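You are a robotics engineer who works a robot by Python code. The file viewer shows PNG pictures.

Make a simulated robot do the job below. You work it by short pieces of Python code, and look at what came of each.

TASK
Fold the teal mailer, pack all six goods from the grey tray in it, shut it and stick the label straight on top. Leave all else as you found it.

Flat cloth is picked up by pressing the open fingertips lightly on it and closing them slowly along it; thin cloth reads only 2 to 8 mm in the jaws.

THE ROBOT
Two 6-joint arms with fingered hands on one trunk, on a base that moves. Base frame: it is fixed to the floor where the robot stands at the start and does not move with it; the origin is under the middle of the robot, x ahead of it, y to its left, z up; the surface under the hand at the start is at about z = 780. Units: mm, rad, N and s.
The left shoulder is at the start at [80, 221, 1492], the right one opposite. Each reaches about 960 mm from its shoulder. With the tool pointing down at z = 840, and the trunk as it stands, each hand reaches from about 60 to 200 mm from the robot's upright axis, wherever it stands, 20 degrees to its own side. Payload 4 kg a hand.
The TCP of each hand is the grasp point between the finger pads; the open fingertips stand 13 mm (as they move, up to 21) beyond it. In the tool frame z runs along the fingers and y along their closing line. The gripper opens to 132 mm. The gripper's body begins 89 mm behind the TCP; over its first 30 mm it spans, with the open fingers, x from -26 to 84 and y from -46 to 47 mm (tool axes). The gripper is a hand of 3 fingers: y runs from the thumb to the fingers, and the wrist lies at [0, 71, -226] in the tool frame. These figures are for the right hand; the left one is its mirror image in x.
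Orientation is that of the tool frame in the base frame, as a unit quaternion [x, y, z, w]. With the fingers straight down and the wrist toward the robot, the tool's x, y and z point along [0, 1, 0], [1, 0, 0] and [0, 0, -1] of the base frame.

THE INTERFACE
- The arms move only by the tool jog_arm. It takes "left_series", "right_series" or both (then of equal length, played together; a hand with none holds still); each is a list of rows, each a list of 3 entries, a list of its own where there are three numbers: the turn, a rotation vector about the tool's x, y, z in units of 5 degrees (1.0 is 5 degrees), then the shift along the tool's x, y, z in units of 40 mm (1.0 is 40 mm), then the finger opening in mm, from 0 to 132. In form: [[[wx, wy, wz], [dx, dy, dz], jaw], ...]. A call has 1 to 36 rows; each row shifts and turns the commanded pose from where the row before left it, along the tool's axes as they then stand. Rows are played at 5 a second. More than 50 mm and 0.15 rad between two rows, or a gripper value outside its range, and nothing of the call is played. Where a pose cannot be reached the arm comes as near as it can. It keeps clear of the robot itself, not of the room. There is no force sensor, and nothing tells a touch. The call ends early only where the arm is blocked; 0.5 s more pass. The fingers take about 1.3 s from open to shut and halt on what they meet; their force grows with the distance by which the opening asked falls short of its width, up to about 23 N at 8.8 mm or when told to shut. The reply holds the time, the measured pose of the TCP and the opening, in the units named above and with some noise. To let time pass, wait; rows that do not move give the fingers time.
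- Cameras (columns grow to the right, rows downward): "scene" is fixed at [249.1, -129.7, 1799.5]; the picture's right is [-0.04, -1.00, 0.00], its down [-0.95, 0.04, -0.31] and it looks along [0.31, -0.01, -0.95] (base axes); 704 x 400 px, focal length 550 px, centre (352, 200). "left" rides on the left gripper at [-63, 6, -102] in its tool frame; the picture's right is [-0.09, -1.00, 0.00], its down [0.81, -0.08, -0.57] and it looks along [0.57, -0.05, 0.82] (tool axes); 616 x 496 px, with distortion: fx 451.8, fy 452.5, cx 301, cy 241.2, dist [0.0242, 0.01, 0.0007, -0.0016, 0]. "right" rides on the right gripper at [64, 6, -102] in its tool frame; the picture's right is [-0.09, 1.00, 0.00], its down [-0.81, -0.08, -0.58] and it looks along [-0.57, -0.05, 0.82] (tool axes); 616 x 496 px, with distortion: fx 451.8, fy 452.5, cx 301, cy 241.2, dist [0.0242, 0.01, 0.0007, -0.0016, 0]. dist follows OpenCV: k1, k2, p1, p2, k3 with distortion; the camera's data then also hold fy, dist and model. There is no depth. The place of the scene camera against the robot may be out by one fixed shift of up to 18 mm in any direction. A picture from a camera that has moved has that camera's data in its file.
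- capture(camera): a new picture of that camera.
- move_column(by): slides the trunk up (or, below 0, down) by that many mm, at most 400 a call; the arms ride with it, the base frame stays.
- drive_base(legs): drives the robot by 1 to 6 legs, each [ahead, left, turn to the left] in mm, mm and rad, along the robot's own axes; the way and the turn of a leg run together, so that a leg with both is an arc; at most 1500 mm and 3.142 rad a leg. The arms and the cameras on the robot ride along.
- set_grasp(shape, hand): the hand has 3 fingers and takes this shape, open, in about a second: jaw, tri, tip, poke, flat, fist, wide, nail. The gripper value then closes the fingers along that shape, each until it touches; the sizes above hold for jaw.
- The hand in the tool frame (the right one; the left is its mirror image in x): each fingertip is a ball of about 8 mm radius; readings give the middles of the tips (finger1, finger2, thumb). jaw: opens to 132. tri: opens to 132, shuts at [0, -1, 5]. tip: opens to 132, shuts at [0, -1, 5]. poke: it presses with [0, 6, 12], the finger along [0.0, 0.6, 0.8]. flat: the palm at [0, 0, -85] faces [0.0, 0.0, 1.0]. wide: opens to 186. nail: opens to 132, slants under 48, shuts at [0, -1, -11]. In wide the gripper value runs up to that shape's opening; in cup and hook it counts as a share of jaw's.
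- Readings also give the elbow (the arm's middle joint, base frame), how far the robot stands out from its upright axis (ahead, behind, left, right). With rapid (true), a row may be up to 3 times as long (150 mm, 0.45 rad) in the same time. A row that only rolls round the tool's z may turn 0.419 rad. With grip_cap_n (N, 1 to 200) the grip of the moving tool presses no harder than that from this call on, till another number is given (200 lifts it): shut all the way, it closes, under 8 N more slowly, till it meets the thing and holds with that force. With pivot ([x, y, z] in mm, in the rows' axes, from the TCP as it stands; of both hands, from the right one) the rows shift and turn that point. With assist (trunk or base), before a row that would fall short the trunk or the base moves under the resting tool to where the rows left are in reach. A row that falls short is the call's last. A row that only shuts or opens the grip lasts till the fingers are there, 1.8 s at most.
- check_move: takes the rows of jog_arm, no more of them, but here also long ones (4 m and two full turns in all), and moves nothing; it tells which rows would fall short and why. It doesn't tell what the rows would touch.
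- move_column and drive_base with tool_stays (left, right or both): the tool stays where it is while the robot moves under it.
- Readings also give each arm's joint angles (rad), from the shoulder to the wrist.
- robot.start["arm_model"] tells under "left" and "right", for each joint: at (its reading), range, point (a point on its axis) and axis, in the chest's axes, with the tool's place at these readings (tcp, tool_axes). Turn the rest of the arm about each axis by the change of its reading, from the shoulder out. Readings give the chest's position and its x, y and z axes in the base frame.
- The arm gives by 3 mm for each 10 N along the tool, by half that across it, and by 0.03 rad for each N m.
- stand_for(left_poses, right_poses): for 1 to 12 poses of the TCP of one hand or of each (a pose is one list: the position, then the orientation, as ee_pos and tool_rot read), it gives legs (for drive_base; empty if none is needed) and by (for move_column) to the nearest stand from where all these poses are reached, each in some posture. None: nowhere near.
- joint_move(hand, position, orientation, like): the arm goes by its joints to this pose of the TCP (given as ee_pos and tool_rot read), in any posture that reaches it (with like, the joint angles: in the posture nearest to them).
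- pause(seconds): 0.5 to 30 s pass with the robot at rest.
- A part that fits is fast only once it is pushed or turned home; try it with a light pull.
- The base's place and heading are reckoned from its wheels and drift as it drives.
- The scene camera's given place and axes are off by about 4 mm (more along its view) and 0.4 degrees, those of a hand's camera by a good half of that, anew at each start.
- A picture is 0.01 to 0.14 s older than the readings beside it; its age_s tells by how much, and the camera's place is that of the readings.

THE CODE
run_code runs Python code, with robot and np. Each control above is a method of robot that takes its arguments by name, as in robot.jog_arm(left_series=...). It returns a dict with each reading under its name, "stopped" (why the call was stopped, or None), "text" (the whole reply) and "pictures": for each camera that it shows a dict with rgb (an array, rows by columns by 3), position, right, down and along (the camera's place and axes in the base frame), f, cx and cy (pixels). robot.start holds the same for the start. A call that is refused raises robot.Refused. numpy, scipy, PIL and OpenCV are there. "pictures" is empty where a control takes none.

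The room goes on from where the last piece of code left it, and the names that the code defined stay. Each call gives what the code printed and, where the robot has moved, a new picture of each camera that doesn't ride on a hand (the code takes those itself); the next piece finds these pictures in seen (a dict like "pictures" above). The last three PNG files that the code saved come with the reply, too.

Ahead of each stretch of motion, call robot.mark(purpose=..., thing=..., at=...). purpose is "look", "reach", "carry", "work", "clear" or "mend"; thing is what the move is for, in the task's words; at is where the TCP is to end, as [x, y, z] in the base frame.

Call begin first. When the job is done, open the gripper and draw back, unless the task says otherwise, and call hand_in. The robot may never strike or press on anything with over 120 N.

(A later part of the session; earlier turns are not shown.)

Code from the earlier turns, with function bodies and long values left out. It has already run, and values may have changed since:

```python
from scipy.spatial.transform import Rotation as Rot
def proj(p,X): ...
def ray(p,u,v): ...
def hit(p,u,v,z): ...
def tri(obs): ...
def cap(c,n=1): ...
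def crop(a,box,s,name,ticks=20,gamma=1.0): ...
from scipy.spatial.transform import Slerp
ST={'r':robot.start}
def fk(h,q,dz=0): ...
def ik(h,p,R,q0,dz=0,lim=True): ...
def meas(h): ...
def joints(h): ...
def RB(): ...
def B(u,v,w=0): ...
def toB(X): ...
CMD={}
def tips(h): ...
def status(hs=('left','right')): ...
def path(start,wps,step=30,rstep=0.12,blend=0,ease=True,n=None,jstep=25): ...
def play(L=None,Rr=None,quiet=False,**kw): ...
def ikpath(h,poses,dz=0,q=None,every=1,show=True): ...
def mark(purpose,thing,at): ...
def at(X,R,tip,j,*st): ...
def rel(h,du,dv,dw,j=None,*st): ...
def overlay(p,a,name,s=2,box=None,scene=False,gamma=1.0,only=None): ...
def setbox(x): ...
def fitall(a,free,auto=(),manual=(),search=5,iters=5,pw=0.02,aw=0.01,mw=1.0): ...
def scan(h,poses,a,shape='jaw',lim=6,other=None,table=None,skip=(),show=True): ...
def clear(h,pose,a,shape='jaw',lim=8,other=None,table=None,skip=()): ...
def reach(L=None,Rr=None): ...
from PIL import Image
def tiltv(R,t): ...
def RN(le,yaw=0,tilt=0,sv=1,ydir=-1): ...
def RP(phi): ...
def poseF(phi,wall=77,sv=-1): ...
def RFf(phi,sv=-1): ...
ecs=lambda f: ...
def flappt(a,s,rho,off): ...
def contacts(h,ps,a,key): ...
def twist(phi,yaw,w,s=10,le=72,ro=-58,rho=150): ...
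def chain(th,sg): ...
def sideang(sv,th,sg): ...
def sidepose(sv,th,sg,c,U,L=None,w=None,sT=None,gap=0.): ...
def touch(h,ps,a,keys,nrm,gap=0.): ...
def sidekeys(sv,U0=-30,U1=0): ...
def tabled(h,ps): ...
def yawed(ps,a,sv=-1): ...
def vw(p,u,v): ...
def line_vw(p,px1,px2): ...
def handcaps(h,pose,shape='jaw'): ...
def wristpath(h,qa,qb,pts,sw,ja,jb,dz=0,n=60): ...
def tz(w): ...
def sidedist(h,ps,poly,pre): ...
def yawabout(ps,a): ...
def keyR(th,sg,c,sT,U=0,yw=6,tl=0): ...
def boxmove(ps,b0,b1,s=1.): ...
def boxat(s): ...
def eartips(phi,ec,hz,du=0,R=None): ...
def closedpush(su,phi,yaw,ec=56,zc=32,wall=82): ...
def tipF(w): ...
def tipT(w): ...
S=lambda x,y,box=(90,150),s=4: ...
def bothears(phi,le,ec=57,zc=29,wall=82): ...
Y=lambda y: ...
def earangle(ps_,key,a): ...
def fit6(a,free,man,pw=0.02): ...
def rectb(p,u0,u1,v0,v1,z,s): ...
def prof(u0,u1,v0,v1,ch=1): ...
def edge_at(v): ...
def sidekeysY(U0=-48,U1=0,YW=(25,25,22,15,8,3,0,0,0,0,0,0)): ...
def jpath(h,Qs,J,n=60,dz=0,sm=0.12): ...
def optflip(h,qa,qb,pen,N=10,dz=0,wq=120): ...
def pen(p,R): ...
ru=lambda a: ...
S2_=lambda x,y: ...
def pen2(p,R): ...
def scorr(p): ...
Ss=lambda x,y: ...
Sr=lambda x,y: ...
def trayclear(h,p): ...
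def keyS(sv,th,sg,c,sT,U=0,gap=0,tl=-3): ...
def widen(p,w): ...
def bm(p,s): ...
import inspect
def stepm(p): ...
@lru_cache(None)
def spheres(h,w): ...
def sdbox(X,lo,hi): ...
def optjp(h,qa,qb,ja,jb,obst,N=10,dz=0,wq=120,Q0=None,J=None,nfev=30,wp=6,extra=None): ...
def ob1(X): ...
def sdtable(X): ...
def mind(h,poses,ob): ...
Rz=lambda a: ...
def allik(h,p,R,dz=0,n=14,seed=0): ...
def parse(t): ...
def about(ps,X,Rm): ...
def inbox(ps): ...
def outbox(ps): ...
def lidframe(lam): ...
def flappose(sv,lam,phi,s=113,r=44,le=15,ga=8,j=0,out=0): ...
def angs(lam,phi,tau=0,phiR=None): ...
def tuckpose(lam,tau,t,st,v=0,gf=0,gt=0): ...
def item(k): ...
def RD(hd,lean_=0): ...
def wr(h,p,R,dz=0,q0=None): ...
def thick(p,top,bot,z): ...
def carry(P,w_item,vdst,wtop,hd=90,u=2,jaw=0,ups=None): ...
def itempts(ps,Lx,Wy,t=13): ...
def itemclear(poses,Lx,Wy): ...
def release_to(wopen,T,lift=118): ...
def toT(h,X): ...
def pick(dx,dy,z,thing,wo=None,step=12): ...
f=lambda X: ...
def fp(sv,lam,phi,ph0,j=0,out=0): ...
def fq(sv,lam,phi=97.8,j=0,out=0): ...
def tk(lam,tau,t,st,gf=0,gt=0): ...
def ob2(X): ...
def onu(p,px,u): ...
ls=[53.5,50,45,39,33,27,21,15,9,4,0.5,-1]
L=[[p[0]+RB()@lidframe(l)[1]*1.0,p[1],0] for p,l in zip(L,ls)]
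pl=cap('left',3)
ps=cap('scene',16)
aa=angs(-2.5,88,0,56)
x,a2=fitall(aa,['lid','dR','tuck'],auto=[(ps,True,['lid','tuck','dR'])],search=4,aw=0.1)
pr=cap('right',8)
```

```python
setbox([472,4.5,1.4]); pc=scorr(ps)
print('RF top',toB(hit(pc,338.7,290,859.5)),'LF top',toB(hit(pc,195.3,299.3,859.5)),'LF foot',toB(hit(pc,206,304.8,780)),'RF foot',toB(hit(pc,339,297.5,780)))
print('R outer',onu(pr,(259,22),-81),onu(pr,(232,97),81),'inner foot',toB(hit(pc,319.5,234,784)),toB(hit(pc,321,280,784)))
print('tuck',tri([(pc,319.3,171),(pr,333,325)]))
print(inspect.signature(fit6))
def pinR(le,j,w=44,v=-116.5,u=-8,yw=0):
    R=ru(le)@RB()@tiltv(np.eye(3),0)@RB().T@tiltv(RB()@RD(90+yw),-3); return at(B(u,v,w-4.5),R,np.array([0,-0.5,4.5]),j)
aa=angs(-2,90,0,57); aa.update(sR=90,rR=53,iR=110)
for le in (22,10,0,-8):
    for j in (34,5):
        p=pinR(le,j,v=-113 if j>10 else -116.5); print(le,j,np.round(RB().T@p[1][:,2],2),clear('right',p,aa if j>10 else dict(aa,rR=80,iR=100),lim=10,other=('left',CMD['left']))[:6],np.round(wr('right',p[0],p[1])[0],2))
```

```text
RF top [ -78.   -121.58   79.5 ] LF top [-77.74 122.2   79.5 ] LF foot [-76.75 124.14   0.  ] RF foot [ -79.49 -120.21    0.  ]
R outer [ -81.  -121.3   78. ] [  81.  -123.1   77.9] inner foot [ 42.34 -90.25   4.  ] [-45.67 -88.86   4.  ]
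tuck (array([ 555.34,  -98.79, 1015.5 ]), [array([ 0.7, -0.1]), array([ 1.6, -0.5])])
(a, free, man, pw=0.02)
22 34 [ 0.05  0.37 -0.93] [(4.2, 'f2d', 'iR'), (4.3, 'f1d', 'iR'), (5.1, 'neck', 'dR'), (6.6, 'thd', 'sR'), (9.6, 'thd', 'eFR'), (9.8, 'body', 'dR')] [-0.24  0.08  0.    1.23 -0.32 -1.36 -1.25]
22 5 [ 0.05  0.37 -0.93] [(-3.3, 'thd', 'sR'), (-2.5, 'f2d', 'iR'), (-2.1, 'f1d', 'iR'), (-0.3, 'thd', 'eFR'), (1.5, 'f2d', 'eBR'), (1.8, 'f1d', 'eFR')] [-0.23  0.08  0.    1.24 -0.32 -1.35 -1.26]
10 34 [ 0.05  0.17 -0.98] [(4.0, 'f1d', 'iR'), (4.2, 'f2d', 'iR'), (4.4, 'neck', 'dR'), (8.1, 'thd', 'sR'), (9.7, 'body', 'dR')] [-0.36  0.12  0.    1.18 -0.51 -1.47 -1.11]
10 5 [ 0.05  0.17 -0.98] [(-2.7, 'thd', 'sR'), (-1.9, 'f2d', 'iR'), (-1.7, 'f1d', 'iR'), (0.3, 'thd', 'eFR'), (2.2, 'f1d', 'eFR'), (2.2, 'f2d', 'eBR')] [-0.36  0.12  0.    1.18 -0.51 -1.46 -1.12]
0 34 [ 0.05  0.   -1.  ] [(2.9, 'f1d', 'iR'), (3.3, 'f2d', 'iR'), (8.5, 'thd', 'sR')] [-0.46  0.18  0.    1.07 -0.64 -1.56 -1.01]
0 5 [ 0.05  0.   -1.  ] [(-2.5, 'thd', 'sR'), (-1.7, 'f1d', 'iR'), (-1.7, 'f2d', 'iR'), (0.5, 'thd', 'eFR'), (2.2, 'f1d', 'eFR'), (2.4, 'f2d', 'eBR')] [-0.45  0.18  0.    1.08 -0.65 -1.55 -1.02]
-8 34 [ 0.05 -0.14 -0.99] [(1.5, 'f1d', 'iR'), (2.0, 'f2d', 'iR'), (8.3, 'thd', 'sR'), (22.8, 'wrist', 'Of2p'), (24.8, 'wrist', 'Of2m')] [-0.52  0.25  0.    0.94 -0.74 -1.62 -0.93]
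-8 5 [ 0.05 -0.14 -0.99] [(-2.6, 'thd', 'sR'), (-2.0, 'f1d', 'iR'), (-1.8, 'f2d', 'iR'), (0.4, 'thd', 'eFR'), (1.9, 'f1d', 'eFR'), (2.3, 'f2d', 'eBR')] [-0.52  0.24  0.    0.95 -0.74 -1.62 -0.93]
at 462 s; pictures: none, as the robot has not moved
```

```python
setbox([474,4.5,1.2])
g=pinR(20,36,v=-113,u=-14); h1=[g[0]+RB()@np.array([-6,-3,62.]),g[1],38]
Rr=path(CMD['right'],[[B(-62,-124,128),Slerp([0,1],Rot.from_matrix([CMD['right'][1],g[1]]))(0.6).as_matrix(),34],h1,[g[0]+[0,0,18],g[1],36,22],g+[10]],step=30,rstep=0.13,blend=0.6)
print(len(Rr)); scan('right',Rr,aa,lim=12,other=('left',[CMD['left']])); ikpath('right',Rr)
lw=rel('left',1,-1.5,-2.5); L=path(CMD['left'],[lw],n=4)
if reach(L,Rr):
    mark('mend','mailer right side wall, lock its tabs again',g[0]); play(L,Rr)
    pr=cap('right',3); overlay(pr,aa,'a.png',1.6)
```

```text
14
right near: [(5.3, 13, 'f2d', 'iR'), (5.4, 13, 'f1d', 'iR'), (7.9, 12, 'thd', 'sR'), (9.7, 13, 'neck', 'dR'), (10.9, 12, 'thd', 'eFR'), (11.1, 9, 'thd', 'rR')]
right ik err max 0.0 at 12 min [-0.77 -0.49  0.    1.24 -1.29 -1.54 -1.28] max [-0.26  0.07  0.    1.81 -0.35 -0.99  0.24] end [-0.27  0.07  0.    1.24 -0.36 -1.38 -1.22]
left B [ 36.81 110.05 195.2 ] err(B) [1.65 2.23 2.13] rot err [-0.03  0.01  0.22] w 2.2 wide q [-0.29  0.02  0.    1.74 -0.45 -1.72 -1.15]
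   tipsB [[26.4, 103.1, 191.5], [49.5, 103.8, 195.2], [37.3, 118.5, 188.2]]
right B [ -13.68 -113.74   45.6 ] err(B) [0.55 0.33 1.71] rot err [ 0.03 -0.01  0.03] w 37.4 jaw q [-0.27  0.06  0.    1.27 -0.35 -1.39 -1.22]
   tipsB [[-25.2, -87.8, 49.1], [-1.7, -88.2, 50.3], [-13.6, -139.1, 32.0]]
t 464.9 stopped None chest z 1553.5
at 465 s; pictures: scene, a.png
```

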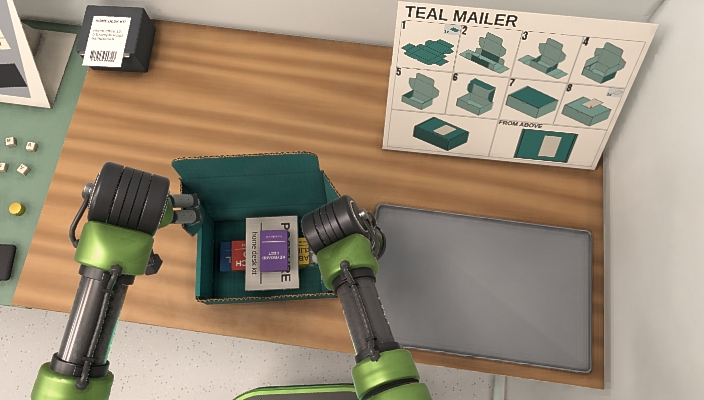

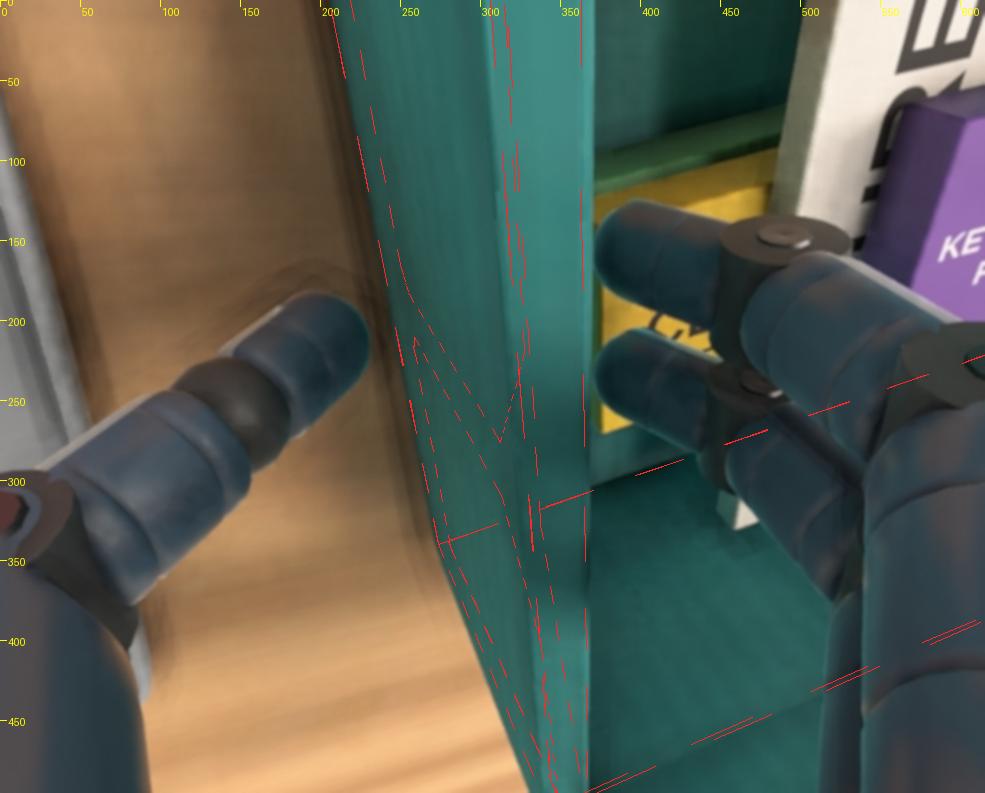

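```python
g1=pinR(20,0,v=-116,u=-14,w=43)
mid=[(g[0]+g1[0])/2,g[1],18]
play(Rr=[mid,[g1[0],g1[1],4],g1,g1,g1,g1],grip_cap_n=200); print(ST['r']['right_fingertips']); status(['left'])
pr=cap('right',3); overlay(pr,aa,'a.png',1.6); ps=cap('scene',6); crop(ps,(290,190,360,310),8,'b.png',10,gamma=0.6)
```

```text
right B [ -13.15 -117.05   44.2 ] err(B) [1.08 0.02 1.31] rot err [-0.1   0.13 -0.07] w 14.2 jaw q [-0.26  0.06  0.    1.27 -0.36 -1.38 -1.23]
   tipsB [[-24.4, -103.9, 43.8], [-0.2, -105.0, 46.8], [-13.6, -125.7, 40.3]]
t 467.7 stopped None chest z 1553.5
[[11.5, 12.2, 4.3], [-12.8, 12.2, 2.3], [0.5, -9.5, 0.7]]
left B [ 37.01 110.15 195.4 ] err(B) [1.85 2.32 2.33] rot err [-0.05  0.02  0.33] w 1.2 wide q [-0.29  0.02  0.    1.74 -0.45 -1.72 -1.15]
   tipsB [[26.4, 102.9, 190.7], [49.7, 103.9, 195.4], [37.5, 118.6, 188.4]]
t 467.7 stopped None chest z 1553.5
at 468 s; pictures: scene, a.png, b.png
```

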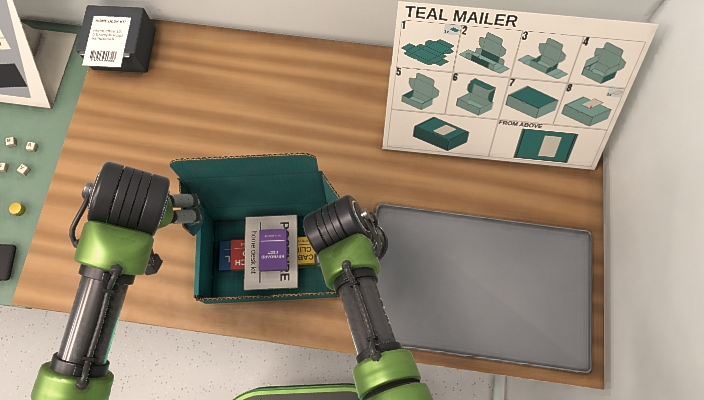

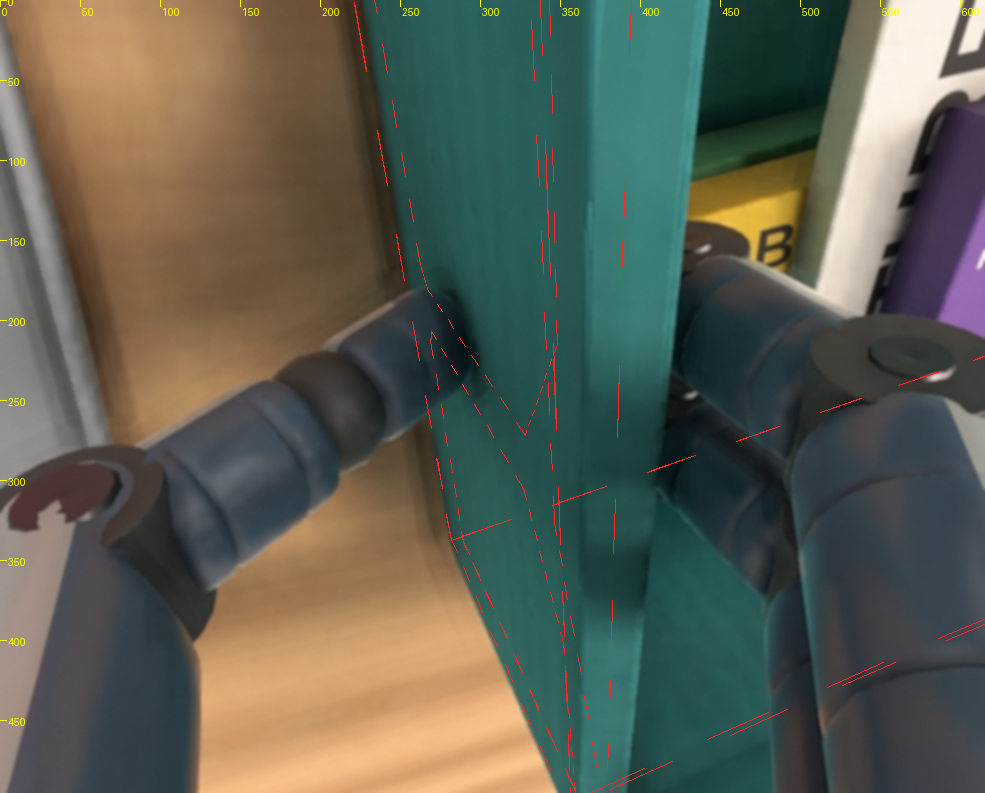

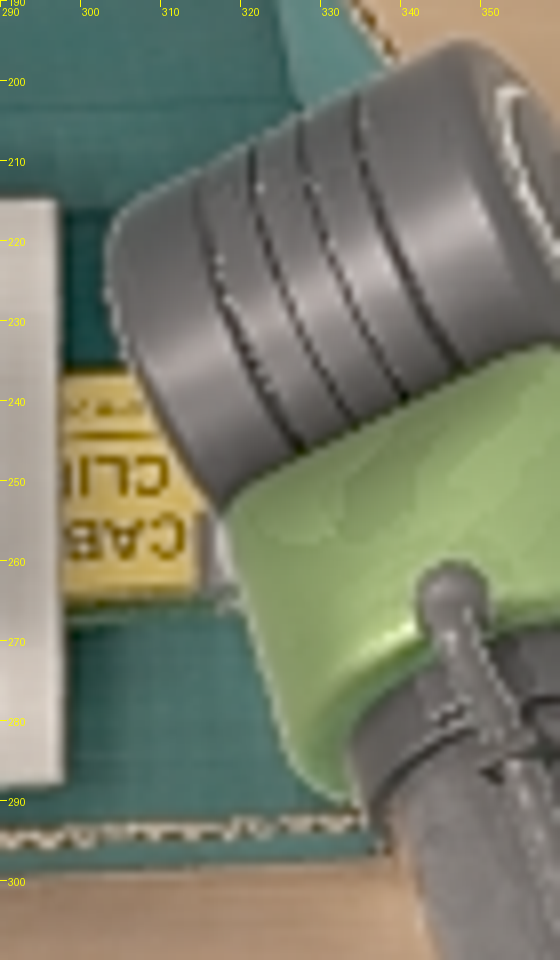

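```python
c=CMD['right']; Xp=B(-14,-115,41.5)
Rr=[about(c,Xp,ru(-a)) for a in (2,6,11,16,20,23,25)]; Rr=[[p[0]-[0,0,0.25*i],p[1],0] for i,p in enumerate(Rr)]
print(np.round(RB().T@Rr[-1][1][:,2],2),clear('right',Rr[-1],aa,lim=5,other=('left',CMD['left']),skip=('sR','iR','eFR','eBR')),reach(None,Rr))
play(Rr=Rr); print(ST['r']['right_fingertips']); status(['left'])
pr=cap('right',6); crop(pr,(150,0,450,496),2,'a.png',20,gamma=0.6); crop(pr,(220,0,380,130),6,'b.png',10,gamma=0.55)
```

```text
[ 0.05 -0.09 -0.99] [] True
right B [ -13.21 -114.95   45.  ] err(B) [1.03 1.34 2.86] rot err [ 0.39  0.06 -0.06] w 13.6 jaw q [-0.49  0.18  0.    1.06 -0.7  -1.61 -0.97]
   tipsB [[-26.0, -105.5, 40.7], [-1.1, -105.1, 44.0], [-13.5, -126.7, 43.5]]
t 469.9 stopped None chest z 1553.5
[[13.0, 9.8, 2.9], [-12.1, 9.9, 0.8], [0.4, -11.6, 2.4]]
left B [ 36.81 110.05 195.1 ] err(B) [1.65 2.23 2.03] rot err [-0.03  0.01  0.22] w 1.1 wide q [-0.29  0.02  0.    1.74 -0.45 -1.72 -1.15]
   tipsB [[26.2, 102.8, 190.4], [49.5, 103.8, 195.1], [37.3, 118.5, 188.1]]
t 469.9 stopped None chest z 1553.5
at 470 s; pictures: scene, a.png, b.png
```

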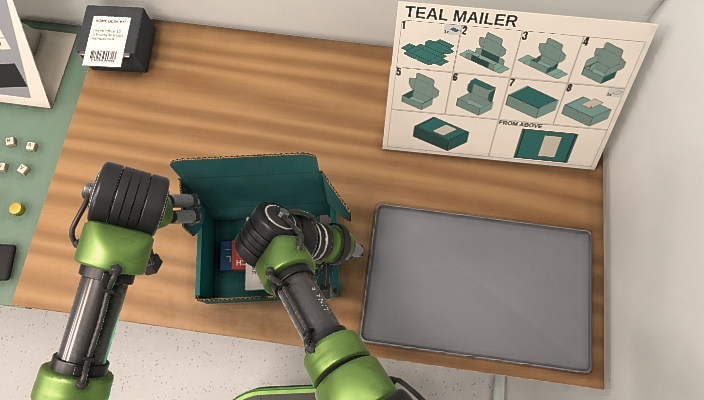

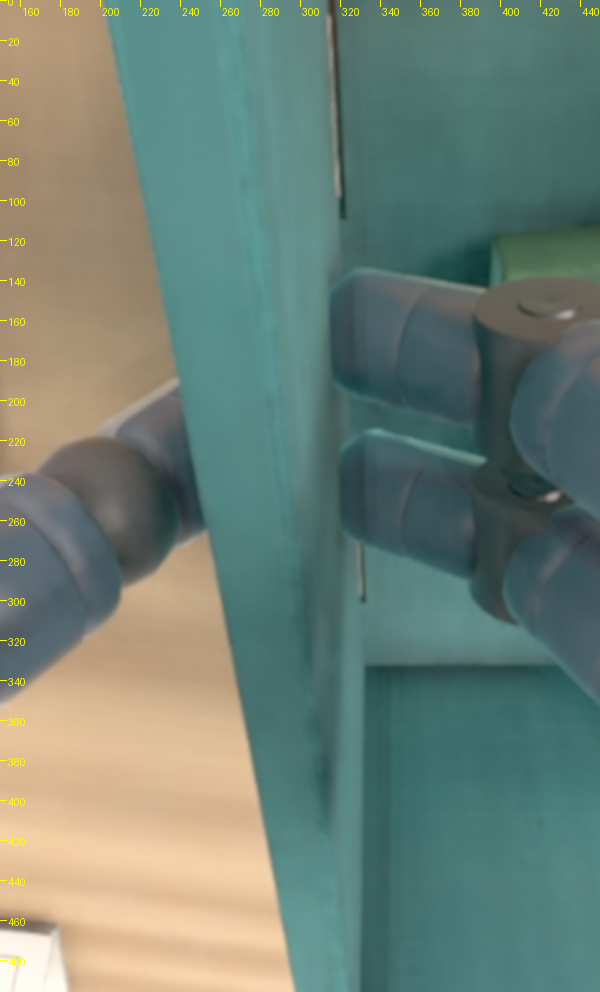

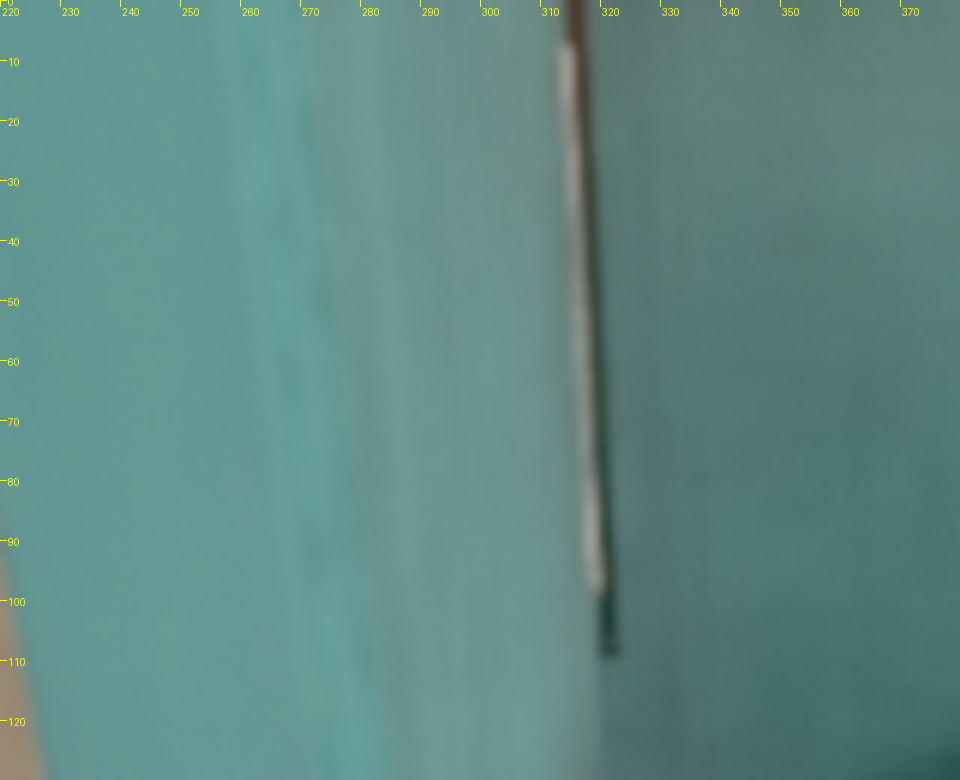

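```python
setbox([474,6.8,1.2])
aa=angs(-2.5,55,0,57); aa.update(sR=90,rR=70,iR=110)
rp=[meas('right')[0],CMD['right'][1],4]
TTl=np.array([-0.5,-69.6,3.8])
for le in (51,60):
  for yw in (-20,-10,0,10):
    Rp=Rz(yw)@RN(le,sv=-1); pp=at(B(-60,-112.5,90),Rp,TTl,120)
    print(le,yw,[np.round(q,2).tolist() for q in allik('left',pp[0],pp[1],n=8)],clear('left',pp,aa,lim=8,other=('right',rp),skip=('rR','iR','sR','eFR'))[:4])
print(joints('left'))
```

```text
51 -20 [[-0.41, -0.15, 0.0, 1.34, -1.91, 0.61, -0.43]] [(9.7, 'thm', 'Of1p'), (9.9, 'thp', 'Of1p'), (10.8, 'neck', 'Owrist'), (14.9, 'thp', 'Ocam')]
51 -10 [[-0.52, -0.21, 0.0, 1.39, -1.97, 0.36, -0.24]] [(11.3, 'thp', 'Ocam'), (13.3, 'thm', 'Ocam'), (14.3, 'thm', 'Of1p'), (16.2, 'thp', 'Of1p')]
51 0 [[-0.67, -0.25, 0.0, 1.42, -2.7, 0.12, 0.63], [-0.67, -0.25, 0.0, 1.42, 0.44, -0.12, -2.51]] [(7.9, 'thp', 'Ocam'), (9.9, 'thm', 'Ocam'), (18.2, 'thm', 'Of1p'), (19.8, 'thd', 'Of1p')]
51 10 [[-0.83, -0.25, 0.0, 1.43, -1.1, -0.27, -0.83]] [(4.5, 'thp', 'Ocam'), (6.7, 'thm', 'Ocam'), (18.7, 'thp', 'Ostalk'), (21.1, 'thm', 'Of1p')]
60 -20 [[-0.34, -0.1, 0.0, 1.19, -1.63, 0.72, -0.65]] [(-8.8, 'cam', 'F'), (5.1, 'stalk', 'F'), (8.9, 'thm', 'Of1p'), (9.7, 'thp', 'Of1p')]
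60 -10 [[-0.45, -0.18, 0.0, 1.27, -1.49, 0.47, -0.66]] [(13.8, 'thm', 'Of1p'), (16.6, 'thp', 'Of1p'), (17.0, 'thd', 'Of1p'), (18.5, 'thp', 'Ocam')]
60 0 [[-0.6, -0.23, 0.0, 1.31, -1.07, 0.19, -0.94]] [(15.1, 'thp', 'Ocam'), (16.8, 'thm', 'Ocam'), (17.9, 'thm', 'Of1p'), (19.5, 'thd', 'Of1p')]
60 10 [[-0.78, -0.25, 0.0, 1.32, 1.04, 0.19, -2.89], [-0.78, -0.25, 0.0, 1.32, -2.1, -0.19, 0.25]] [(12.1, 'thp', 'Ocam'), (14.0, 'thm', 'Ocam'), (21.1, 'thm', 'Of1p'), (22.1, 'thd', 'Of1p')]
[-0.29  0.02  0.    1.74 -0.45 -1.72 -1.15]
at 470 s; pictures: none, as the robot has not moved
```

```python
for le,yw in ((53,12),(56,12),(56,18),(53,18),(58,22)):
    Rp=Rz(yw)@RN(le,sv=-1); pp=at(B(-58,-112.5,90),Rp,TTl,120)
    print(le,yw,np.round(ik('left',pp[0],pp[1],np.array([-.83,-.25,0,1.43,-1.1,-.27,-.83]))[0],2),clear('left',pp,aa,lim=10,other=('right',rp),skip=('rR','iR','sR','eFR'))[:4])
Rp=Rz(15)@RN(55,sv=-1); hov=at(B(-58,-112,96),Rp,TTl,120); hov0=at(B(-64,-65,102),Rp,TTl,120)
c=CMD['left']; o1=[c[0]+RB()@[0,4,0],c[1],24]; o2=[c[0]+RB()@[-6,8,42],c[1],30]
sl=Slerp([0,1],Rot.from_matrix([c[1],Rp]))
L=[o1]+path(o1,[o2+[22],[B(-45,85,205),sl(0.45).as_matrix(),70],[B(-115,0,135),sl(0.9).as_matrix(),115],hov0,hov+[14]],step=40,rstep=0.13,blend=0.7)
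print(len(L),[list(map(int,toB(p[0]))) for p in L]); Q,_=ikpath('left',L); print(np.round(Q[:,4:].T,2))
scan('left',L[2:],aa,lim=10,other=('right',[rp])); print(reach(L,None))
```

```text
53 12 [-0.84 -0.25  0.    1.4  -1.28 -0.29 -0.61] [(5.6, 'thp', 'Ocam'), (8.0, 'thm', 'Ocam'), (19.8, 'thm', 'Of1p'), (19.9, 'thp', 'Ostalk')]
56 12 [-0.83 -0.25  0.    1.37 -1.53 -0.25 -0.33] [(8.3, 'thp', 'Ocam'), (10.4, 'thm', 'Ocam'), (19.8, 'thm', 'Of1p'), (20.8, 'thd', 'Of1p')]
56 18 [-0.93 -0.23  0.    1.36 -1.47 -0.44 -0.3 ] [(6.5, 'thp', 'Ocam'), (8.6, 'thm', 'Ocam'), (20.8, 'thp', 'Ostalk'), (21.3, 'thm', 'Of1p')]
53 18 [-0.94 -0.23  0.    1.39 -1.32 -0.47 -0.48] [(3.7, 'thp', 'Ocam'), (6.2, 'thm', 'Ocam'), (18.0, 'thp', 'Ostalk'), (20.7, 'thm', 'Ostalk')]
58 22 [-0.99 -0.22  0.    1.32 -1.52 -0.55 -0.17] [(7.2, 'thp', 'Ocam'), (9.2, 'thm', 'Ocam'), (21.6, 'thp', 'Ostalk'), (22.3, 'thm', 'Of1p')]
20 [[35, 109, 193], [33, 110, 203], [30, 112, 223], [21, 110, 231], [7, 105, 226], [-7, 99, 220], [-21, 94, 214], [-35, 88, 208], [-50, 78, 199], [-63, 62, 186], [-77, 45, 172], [-90, 29, 159], [-104, 12, 145], [-116, -10, 131], [-124, -44, 118], [-130, -75, 106], [-130, -93, 102], [-128, -107, 101], [-126, -120, 99], [-125, -127, 98]]
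left ik err max 0.0 at 3 min [-0.88 -0.49  0.    1.41 -1.38 -1.79 -1.59] max [-0.28  0.03  0.    2.03 -0.32 -0.21 -0.44] end [-0.88 -0.25  0.    1.41 -1.38 -0.36 -0.44]
[[-0.45 -0.45 -0.45 -0.45 -0.44 -0.42 -0.4  -0.37 -0.35 -0.34 -0.34 -0.33 -0.32 -0.46 -0.98 -1.35 -1.38 -1.38 -1.38 -1.38]
 [-1.71 -1.73 -1.79 -1.75 -1.62 -1.48 -1.33 -1.17 -1.01 -0.84 -0.67 -0.5  -0.34 -0.21 -0.21 -0.23 -0.28 -0.32 -0.34 -0.36]
 [-1.15 -1.17 -1.2  -1.23 -1.27 -1.32 -1.36 -1.41 -1.46 -1.49 -1.51 -1.54 -1.59 -1.47 -0.92 -0.54 -0.48 -0.46 -0.45 -0.44]]
left near: [(2.5, 17, 'thp', 'Ocam'), (3.1, 17, 'thd', 'iR'), (3.1, 17, 'thd', 'rR'), (4.3, 0, 'thd', 'dL'), (4.5, 17, 'thm', 'Ocam'), (7.0, 17, 'thd', 'sR'), (7.1, 4, 'f1m', 'Owrist'), (8.8, 4, 'f1d', 'Owrist')]
True
at 470 s; pictures: scene
```

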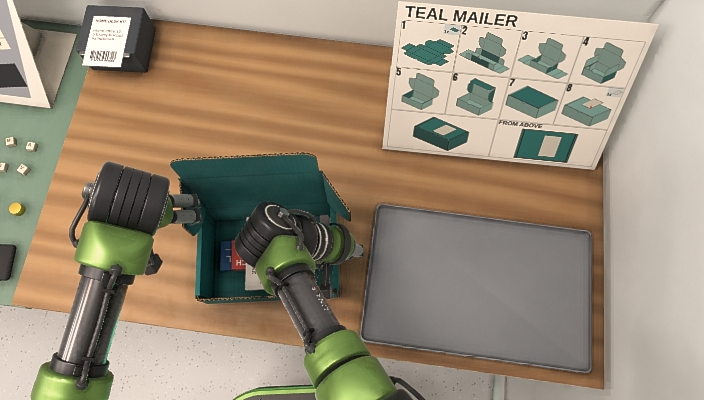

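```python
Rp=Rz(16)@RN(61,sv=-1); hov=at(B(-58,-112,95.5),Rp,TTl,120); hov0=at(B(-66,-62,100),Rp,TTl,120)
o2=[c[0]+RB()@[-4,16,42],c[1],30]
sl=Slerp([0,1],Rot.from_matrix([c[1],Rp]))
L=[o1]+path(o1,[o2+[22],[B(-55,125,200),sl(0.45).as_matrix(),60],[B(-130,15,135),sl(0.9).as_matrix(),115],hov0,hov+[14]],step=40,rstep=0.13,blend=0.7)
print(len(L)); Q,_=ikpath('left',L); print(np.round(Q[:,[0,1,4,5,6]].T,2))
scan('left',L[2:],aa,lim=10,other=('right',[rp])); print(reach(L,None))
```

```text
21
left ik err max 3.8 at 20 min [-0.87 -0.55  0.    1.31 -0.45 -1.78 -3.  ] max [-0.14  0.03  0.    2.05  1.25  0.35 -1.15] end [-0.87 -0.24  0.    1.31  1.25  0.35 -3.  ]
[[-0.29 -0.28 -0.27 -0.26 -0.25 -0.23 -0.21 -0.17 -0.14 -0.17 -0.21 -0.26 -0.31 -0.37 -0.5  -0.66 -0.75 -0.8  -0.83 -0.86 -0.87]
 [ 0.03  0.02  0.02 -0.02 -0.12 -0.21 -0.3  -0.39 -0.45 -0.5  -0.53 -0.54 -0.55 -0.53 -0.48 -0.41 -0.35 -0.32 -0.29 -0.26 -0.24]
 [-0.45 -0.45 -0.45 -0.45 -0.42 -0.39 -0.35 -0.3  -0.24 -0.2  -0.16 -0.12 -0.05  0.13  1.14  1.18  1.15  1.22  1.23  1.25  1.25]
 [-1.71 -1.73 -1.78 -1.75 -1.61 -1.45 -1.28 -1.1  -0.91 -0.74 -0.57 -0.4  -0.24 -0.09  0.06  0.18  0.25  0.29  0.31  0.34  0.35]
 [-1.15 -1.17 -1.21 -1.25 -1.3  -1.35 -1.41 -1.5  -1.59 -1.64 -1.68 -1.73 -1.82 -2.02 -3.   -3.   -2.95 -3.   -3.   -3.   -3.  ]]
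left near: [(-0.9, 0, 'thd', 'dL'), (2.7, 18, 'thd', 'iR'), (2.7, 18, 'thd', 'rR'), (6.6, 18, 'thd', 'sR'), (7.3, 18, 'thp', 'Ocam'), (9.1, 18, 'thm', 'Ocam'), (14.4, 15, 'thd', 'Of1p'), (18.4, 17, 'thm', 'Of1p')]
left hand would fall short: row 15 (row 15: the arm can't take that pose from this posture; short by 19.0 mm and 0.035 rad; another posture of the arm reaches the last pose; with assist the robot looks for a place from which the rows are in reach)
False
at 470 s; pictures: scene
```

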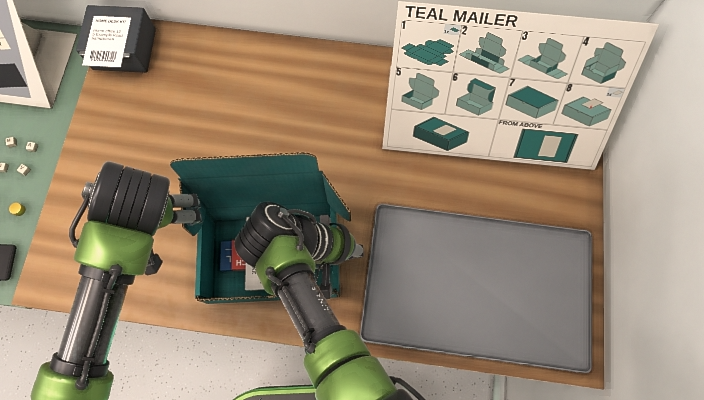

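```python
qb,e=ik('left',hov0[0],hov0[1],np.array([-.85,-.25,0,1.35,-1.7,-.35,-.1])); qa,_=ik('left',o2[0],o2[1],joints('left')); print(qa,qb,e)
Rsp,Rrr=spheres('right',4); RX=rp[0]+Rsp@rp[1].T
_,_,pts=fk('right',joints('right')); FA=np.linspace(pts[3],pts[5],8); RX=np.vstack([RX,FA]); Rrr=np.r_[Rrr,[45]*8]
def ob3(X):
    Xb=toB(X); dl=(np.linalg.norm(X[:,None]-RX[None],axis=2)-Rrr).min(1)
    return np.min([sdtable(X)-25,sdbox(Xb,[-84,-122,0],[82,122,82])-9,sdbox(Xb,[78,-110,80],[95,110,310])-15,sdbox(Xb,[25,105,80],[90,155,222])-8,dl-16],axis=0)
def ex(k): return []
Q,J=optjp('left',qa,qb,30,120,ob3,N=9,J=np.interp(np.arange(11),[0,3,9,10],[30,44,120,120]))
print(np.round(Q,2))
Lj,QQ=jpath('left',Q,J,n=60,sm=0.06)
L=[o1]+path(o1,[o2+[22]]+Lj+[hov+[16]],step=40,rstep=0.13,blend=0.3)
print(len(L),[list(map(int,toB(p[0]))) for p in L]); Qq,_=ikpath('left',L); print(np.round(Qq[:,[0,1,4,5,6]].T,2))
scan('left',L[2:],aa,lim=10,other=('right',[rp])); print(reach(L,None))
```

```text
[-0.26  0.02  0.    1.85 -0.46 -1.81 -1.23] [-0.75 -0.35  0.    1.43 -2.02 -0.25  0.21] 1.4833928077901484e-11
[[-0.26  0.02  0.    1.85 -0.46 -1.81 -1.23]
 [-0.34 -0.12  0.    1.91 -0.52 -1.63 -1.15]
 [-0.43 -0.23  0.    1.92 -0.59 -1.44 -1.05]
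 [-0.52 -0.32  0.    1.9  -0.68 -1.26 -0.93]
 [-0.61 -0.39  0.    1.85 -0.8  -1.09 -0.8 ]
 [-0.68 -0.43  0.    1.79 -0.94 -0.92 -0.65]
 [-0.73 -0.44  0.    1.71 -1.11 -0.76 -0.48]
 [-0.75 -0.44  0.    1.62 -1.32 -0.61 -0.32]
 [-0.75 -0.42  0.    1.54 -1.53 -0.47 -0.14]
 [-0.75 -0.39  0.    1.48 -1.78 -0.36  0.03]
 [-0.75 -0.35  0.    1.43 -2.02 -0.25  0.21]]
20 [[35, 109, 193], [34, 112, 203], [32, 118, 223], [22, 117, 226], [3, 108, 209], [-12, 98, 194], [-26, 86, 181], [-39, 72, 170], [-50, 57, 160], [-60, 41, 152], [-71, 24, 143], [-82, 7, 136], [-93, -10, 128], [-105, -31, 120], [-117, -52, 112], [-130, -74, 104], [-131, -90, 101], [-129, -105, 99], [-126, -120, 98], [-125, -128, 97]]
left ik err max 0.0 at 12 min [-0.88 -0.44  0.    1.33 -1.98 -1.78 -1.21] max [-0.27  0.03  0.    1.92 -0.45 -0.27  0.18] end [-0.88 -0.25  0.    1.33 -1.79 -0.35  0.04]
[[-0.29 -0.28 -0.27 -0.29 -0.36 -0.43 -0.5  -0.56 -0.63 -0.68 -0.72 -0.74 -0.75 -0.75 -0.75 -0.75 -0.79 -0.83 -0.86 -0.88]
 [ 0.03  0.02  0.02 -0.03 -0.13 -0.22 -0.3  -0.35 -0.39 -0.42 -0.44 -0.44 -0.44 -0.42 -0.39 -0.36 -0.33 -0.3  -0.26 -0.25]
 [-0.45 -0.45 -0.45 -0.48 -0.53 -0.59 -0.66 -0.74 -0.83 -0.94 -1.06 -1.21 -1.37 -1.55 -1.76 -1.98 -1.94 -1.86 -1.81 -1.79]
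 [-1.71 -1.73 -1.78 -1.74 -1.6  -1.45 -1.31 -1.18 -1.05 -0.93 -0.81 -0.69 -0.58 -0.47 -0.37 -0.27 -0.28 -0.31 -0.34 -0.35]
 [-1.15 -1.17 -1.21 -1.2  -1.13 -1.05 -0.96 -0.87 -0.76 -0.65 -0.53 -0.41 -0.28 -0.13  0.01  0.18  0.14  0.09  0.05  0.04]]
left near: [(-0.8, 0, 'thd', 'dL'), (2.7, 17, 'thd', 'iR'), (2.7, 17, 'thd', 'rR'), (6.6, 17, 'thd', 'sR'), (7.3, 17, 'thp', 'Ocam'), (9.1, 17, 'thm', 'Ocam'), (13.7, 4, 'f1p', 'Owrist'), (14.5, 15, 'thd', 'Of1p')]
True
at 470 s; pictures: scene
```

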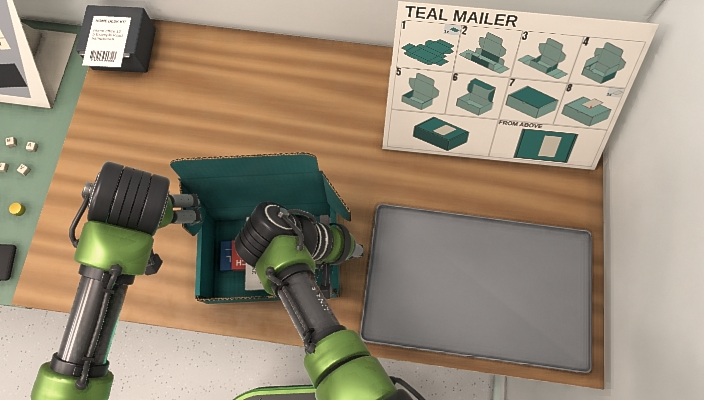

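```python
mark('mend','mailer right side wall, press tabs into slots',hov[0])
play(L=L); status(['right'])
pl=cap('left',4); pr=cap('right',3); overlay(pl,aa,'a.png',1.5); crop(pr,(150,0,616,496),1.8,'b.png',20)
for w in (82,84): print(w,toB(hit(pr,203,0,780+w)),toB(hit(pr,272,0,780+w)))
print(proj(pr,tips('left')[2]))
```

```text
left B [-124.48 -126.62   99.1 ] err(B) [1.27 1.6  1.32] rot err [-0.01 -0.34  0.18] w 120.7 wide q [-0.88 -0.26  0.    1.34 -1.79 -0.36  0.03]
   tipsB [[-190.3, -144.0, 85.7], [-187.0, -156.1, 107.0], [-57.0, -110.7, 97.9]]
t 474.3 stopped None chest z 1553.0
right B [ -13.36 -117.15   45.1 ] err(B) [0.93 1.44 2.96] rot err [ 0.39  0.06 -0.06] w 12.7 jaw q [-0.49  0.18  0.    1.05 -0.7  -1.61 -0.97]
   tipsB [[-25.3, -106.8, 40.2], [-2.0, -106.5, 42.2], [-12.9, -127.9, 43.4]]
t 474.3 stopped None chest z 1553.0
82 [ -72.89 -123.3    82.  ] [ -72.26 -115.11   82.  ]
84 [ -73.21 -122.72   84.  ] [ -72.61 -114.81   84.  ]
[312.79 181.42]
at 474 s; pictures: scene, a.png, b.png
```

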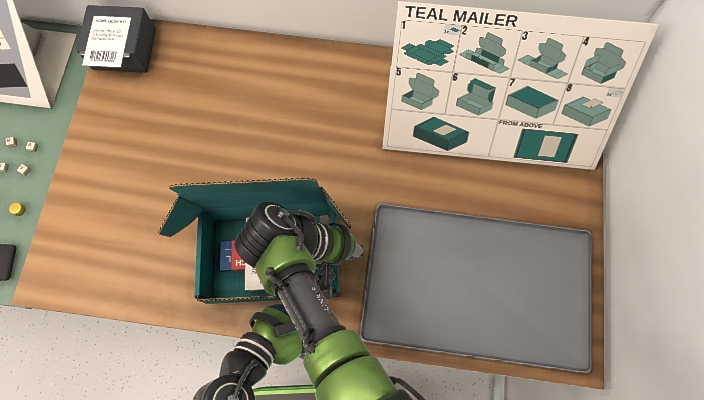

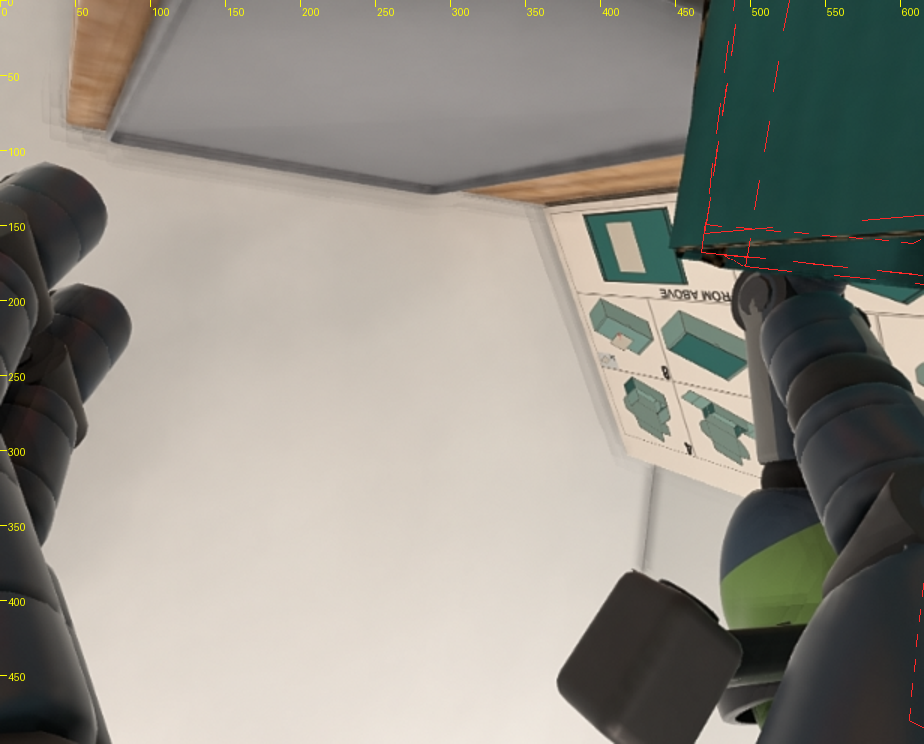

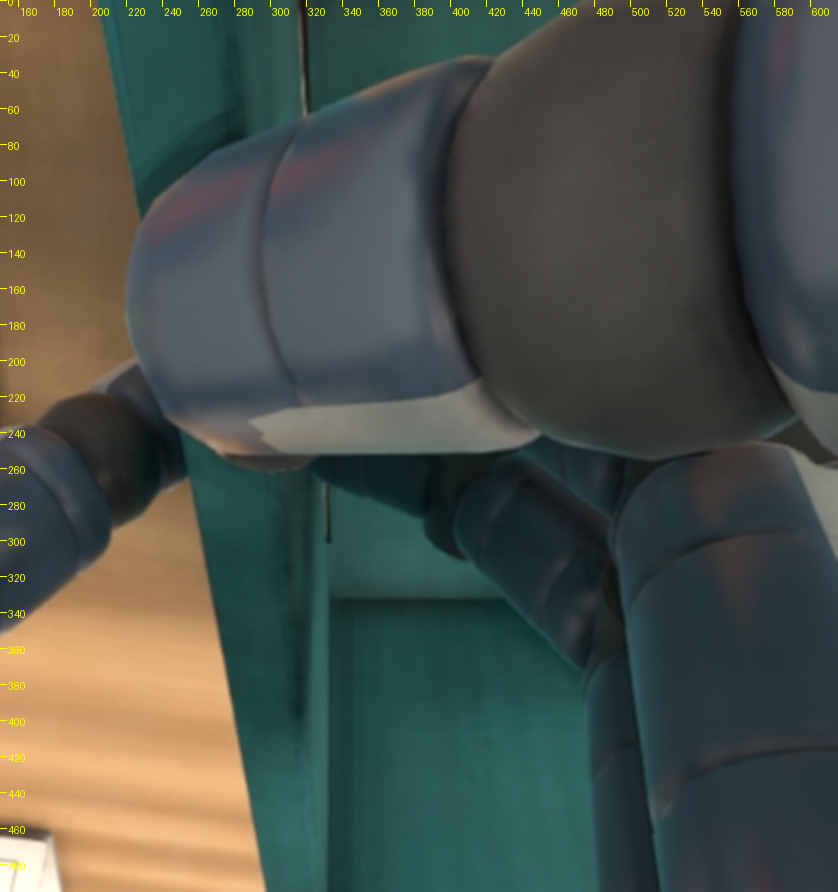

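```python
pl0=pl
W=[rel('left',0,-3.8,-3.5),rel('left',0,-3.8,-17)]
play(L=path(CMD['left'],W,step=4,blend=0.3)); status(['right'])
pl=cap('left',6); pr=cap('right',4)
im=Image.new('RGB',(1080,900)); im.paste(crop(pl0,(440,150,530,187),12,None,10,gamma=0.55),(0,0)); im.paste(crop(pl,(440,170,530,207),12,None,10,gamma=0.55),(0,450)); im.save('a.png')
crop(pr,(150,0,616,496),1.8,'b.png',20,gamma=0.7)
```

```text
left B [-123.57 -131.04   88.5 ] err(B) [2.18 0.98 7.72] rot err [ 0.12 -2.5   0.52] w 119.9 wide q [-0.91 -0.23  0.    1.26 -1.93 -0.42  0.17]
   tipsB [[-188.7, -148.7, 72.6], [-186.2, -160.9, 94.0], [-56.2, -114.7, 89.9]]
t 476.1 stopped None chest z 1552.9
right B [ -14.52 -120.12   41.7 ] err(B) [-0.24 -1.54 -0.44] rot err [ 0.39  0.06 -0.06] w 12.3 jaw q [-0.49  0.19  0.    1.04 -0.7  -1.6  -0.96]
   tipsB [[-26.3, -109.0, 36.5], [-1.8, -109.2, 38.4], [-14.1, -130.9, 40.0]]
t 476.1 stopped None chest z 1552.9
at 476 s; pictures: scene, a.png, b.png
```

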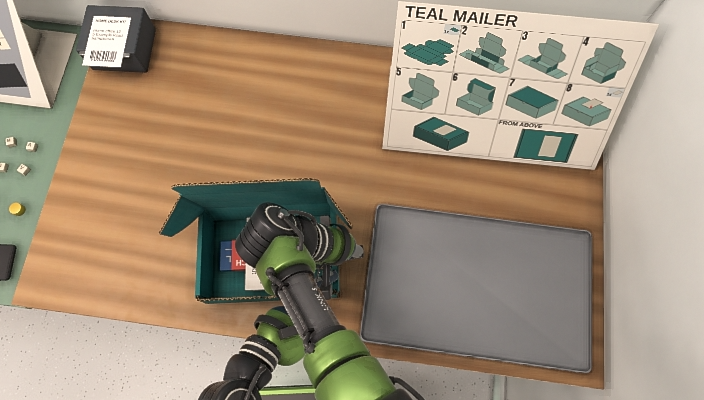

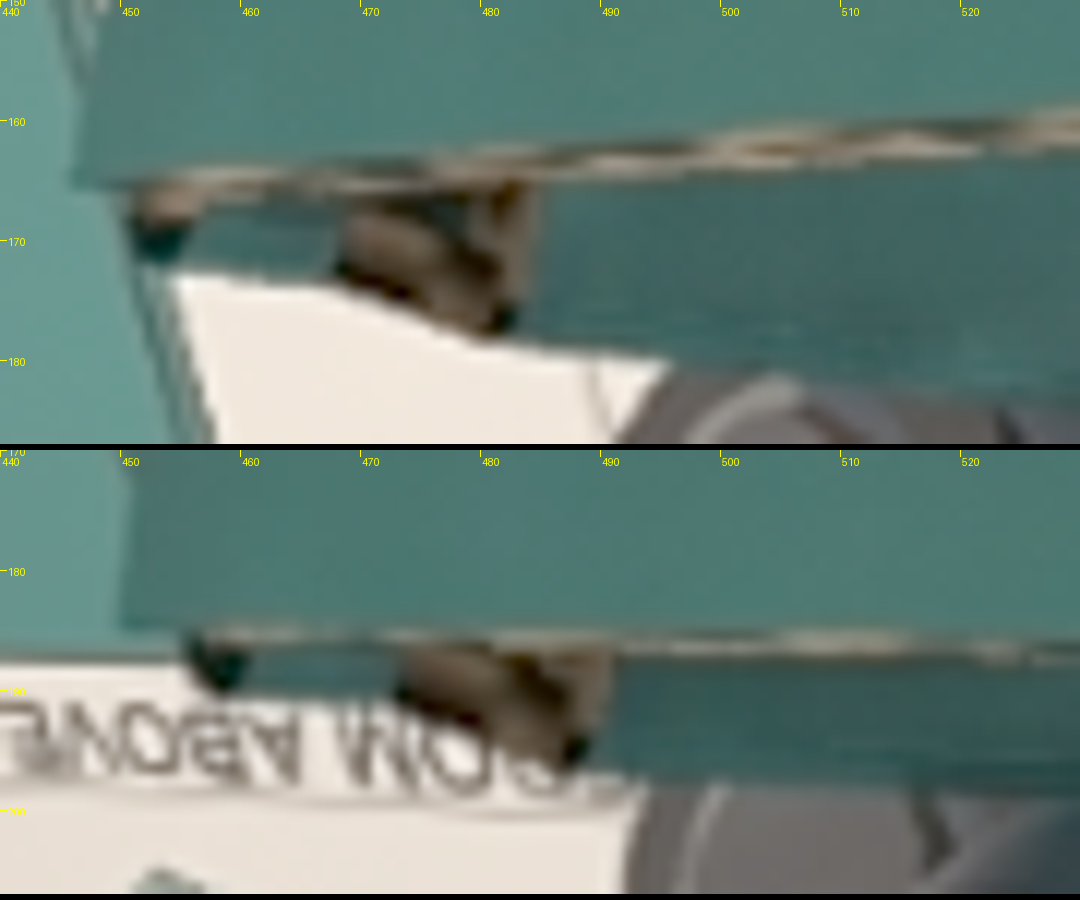

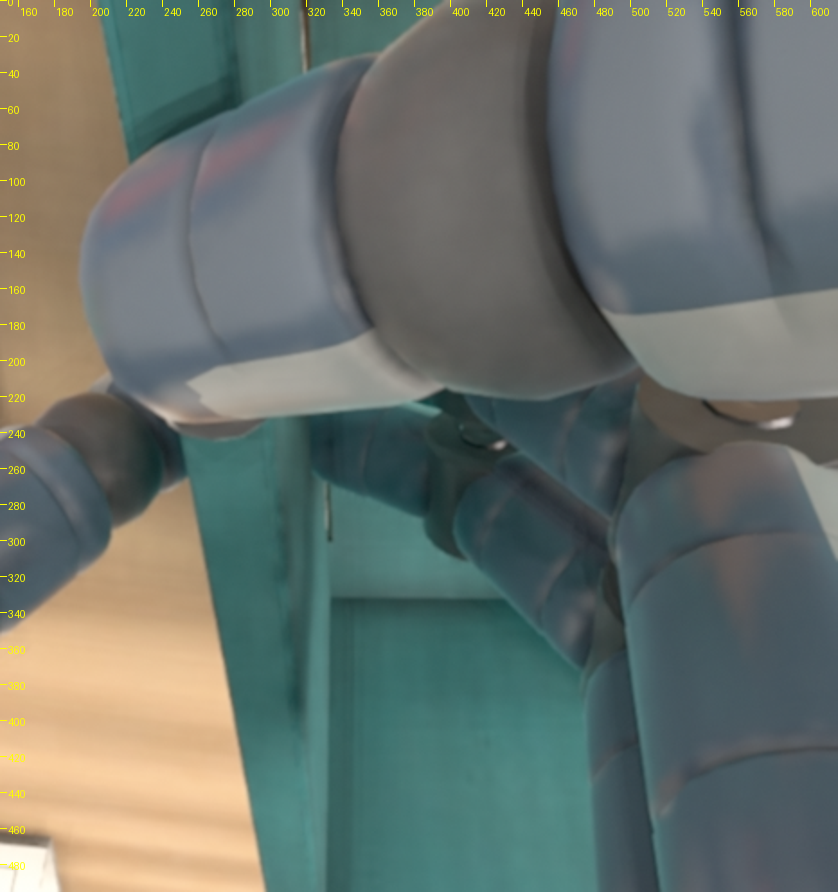

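```python
pl0=pl
L=path(CMD['left'],[rel('left',0,0.5,-6.5)],n=3); Rr=path(CMD['right'],[rel('right',0,0,-2)],n=3)
play(L+[L[-1]],Rr)
pl=cap('left',6); pr=cap('right',4)
im=Image.new('RGB',(1080,900)); im.paste(crop(pl0,(440,170,530,207),12,None,10,gamma=0.55),(0,0)); im.paste(crop(pl,(440,170,530,207),12,None,10,gamma=0.55),(0,450)); im.save('a.png')
crop(pr,(150,0,616,496),1.8,'b.png',20,gamma=0.7)
```

```text
left B [-122.65 -129.86   87.  ] err(B) [ 3.11  1.66 12.72] rot err [ 0.1  -3.78  0.61] w 121.3 wide q [-0.92 -0.22  0.    1.24 -1.98 -0.45  0.22]
   tipsB [[-187.4, -147.6, 69.7], [-185.3, -159.8, 91.1], [-55.4, -113.4, 89.9]]
right B [ -14.52 -120.12   41.2 ] err(B) [-0.24 -1.54  1.06] rot err [ 0.27 -0.17 -0.17] w 12.3 jaw q [-0.49  0.19  0.    1.03 -0.7  -1.59 -0.96]
   tipsB [[-26.3, -109.0, 35.9], [-1.7, -109.2, 37.9], [-14.1, -130.9, 39.5]]
t 477.1 stopped None chest z 1553.2
at 477 s; pictures: scene, a.png, b.png
```

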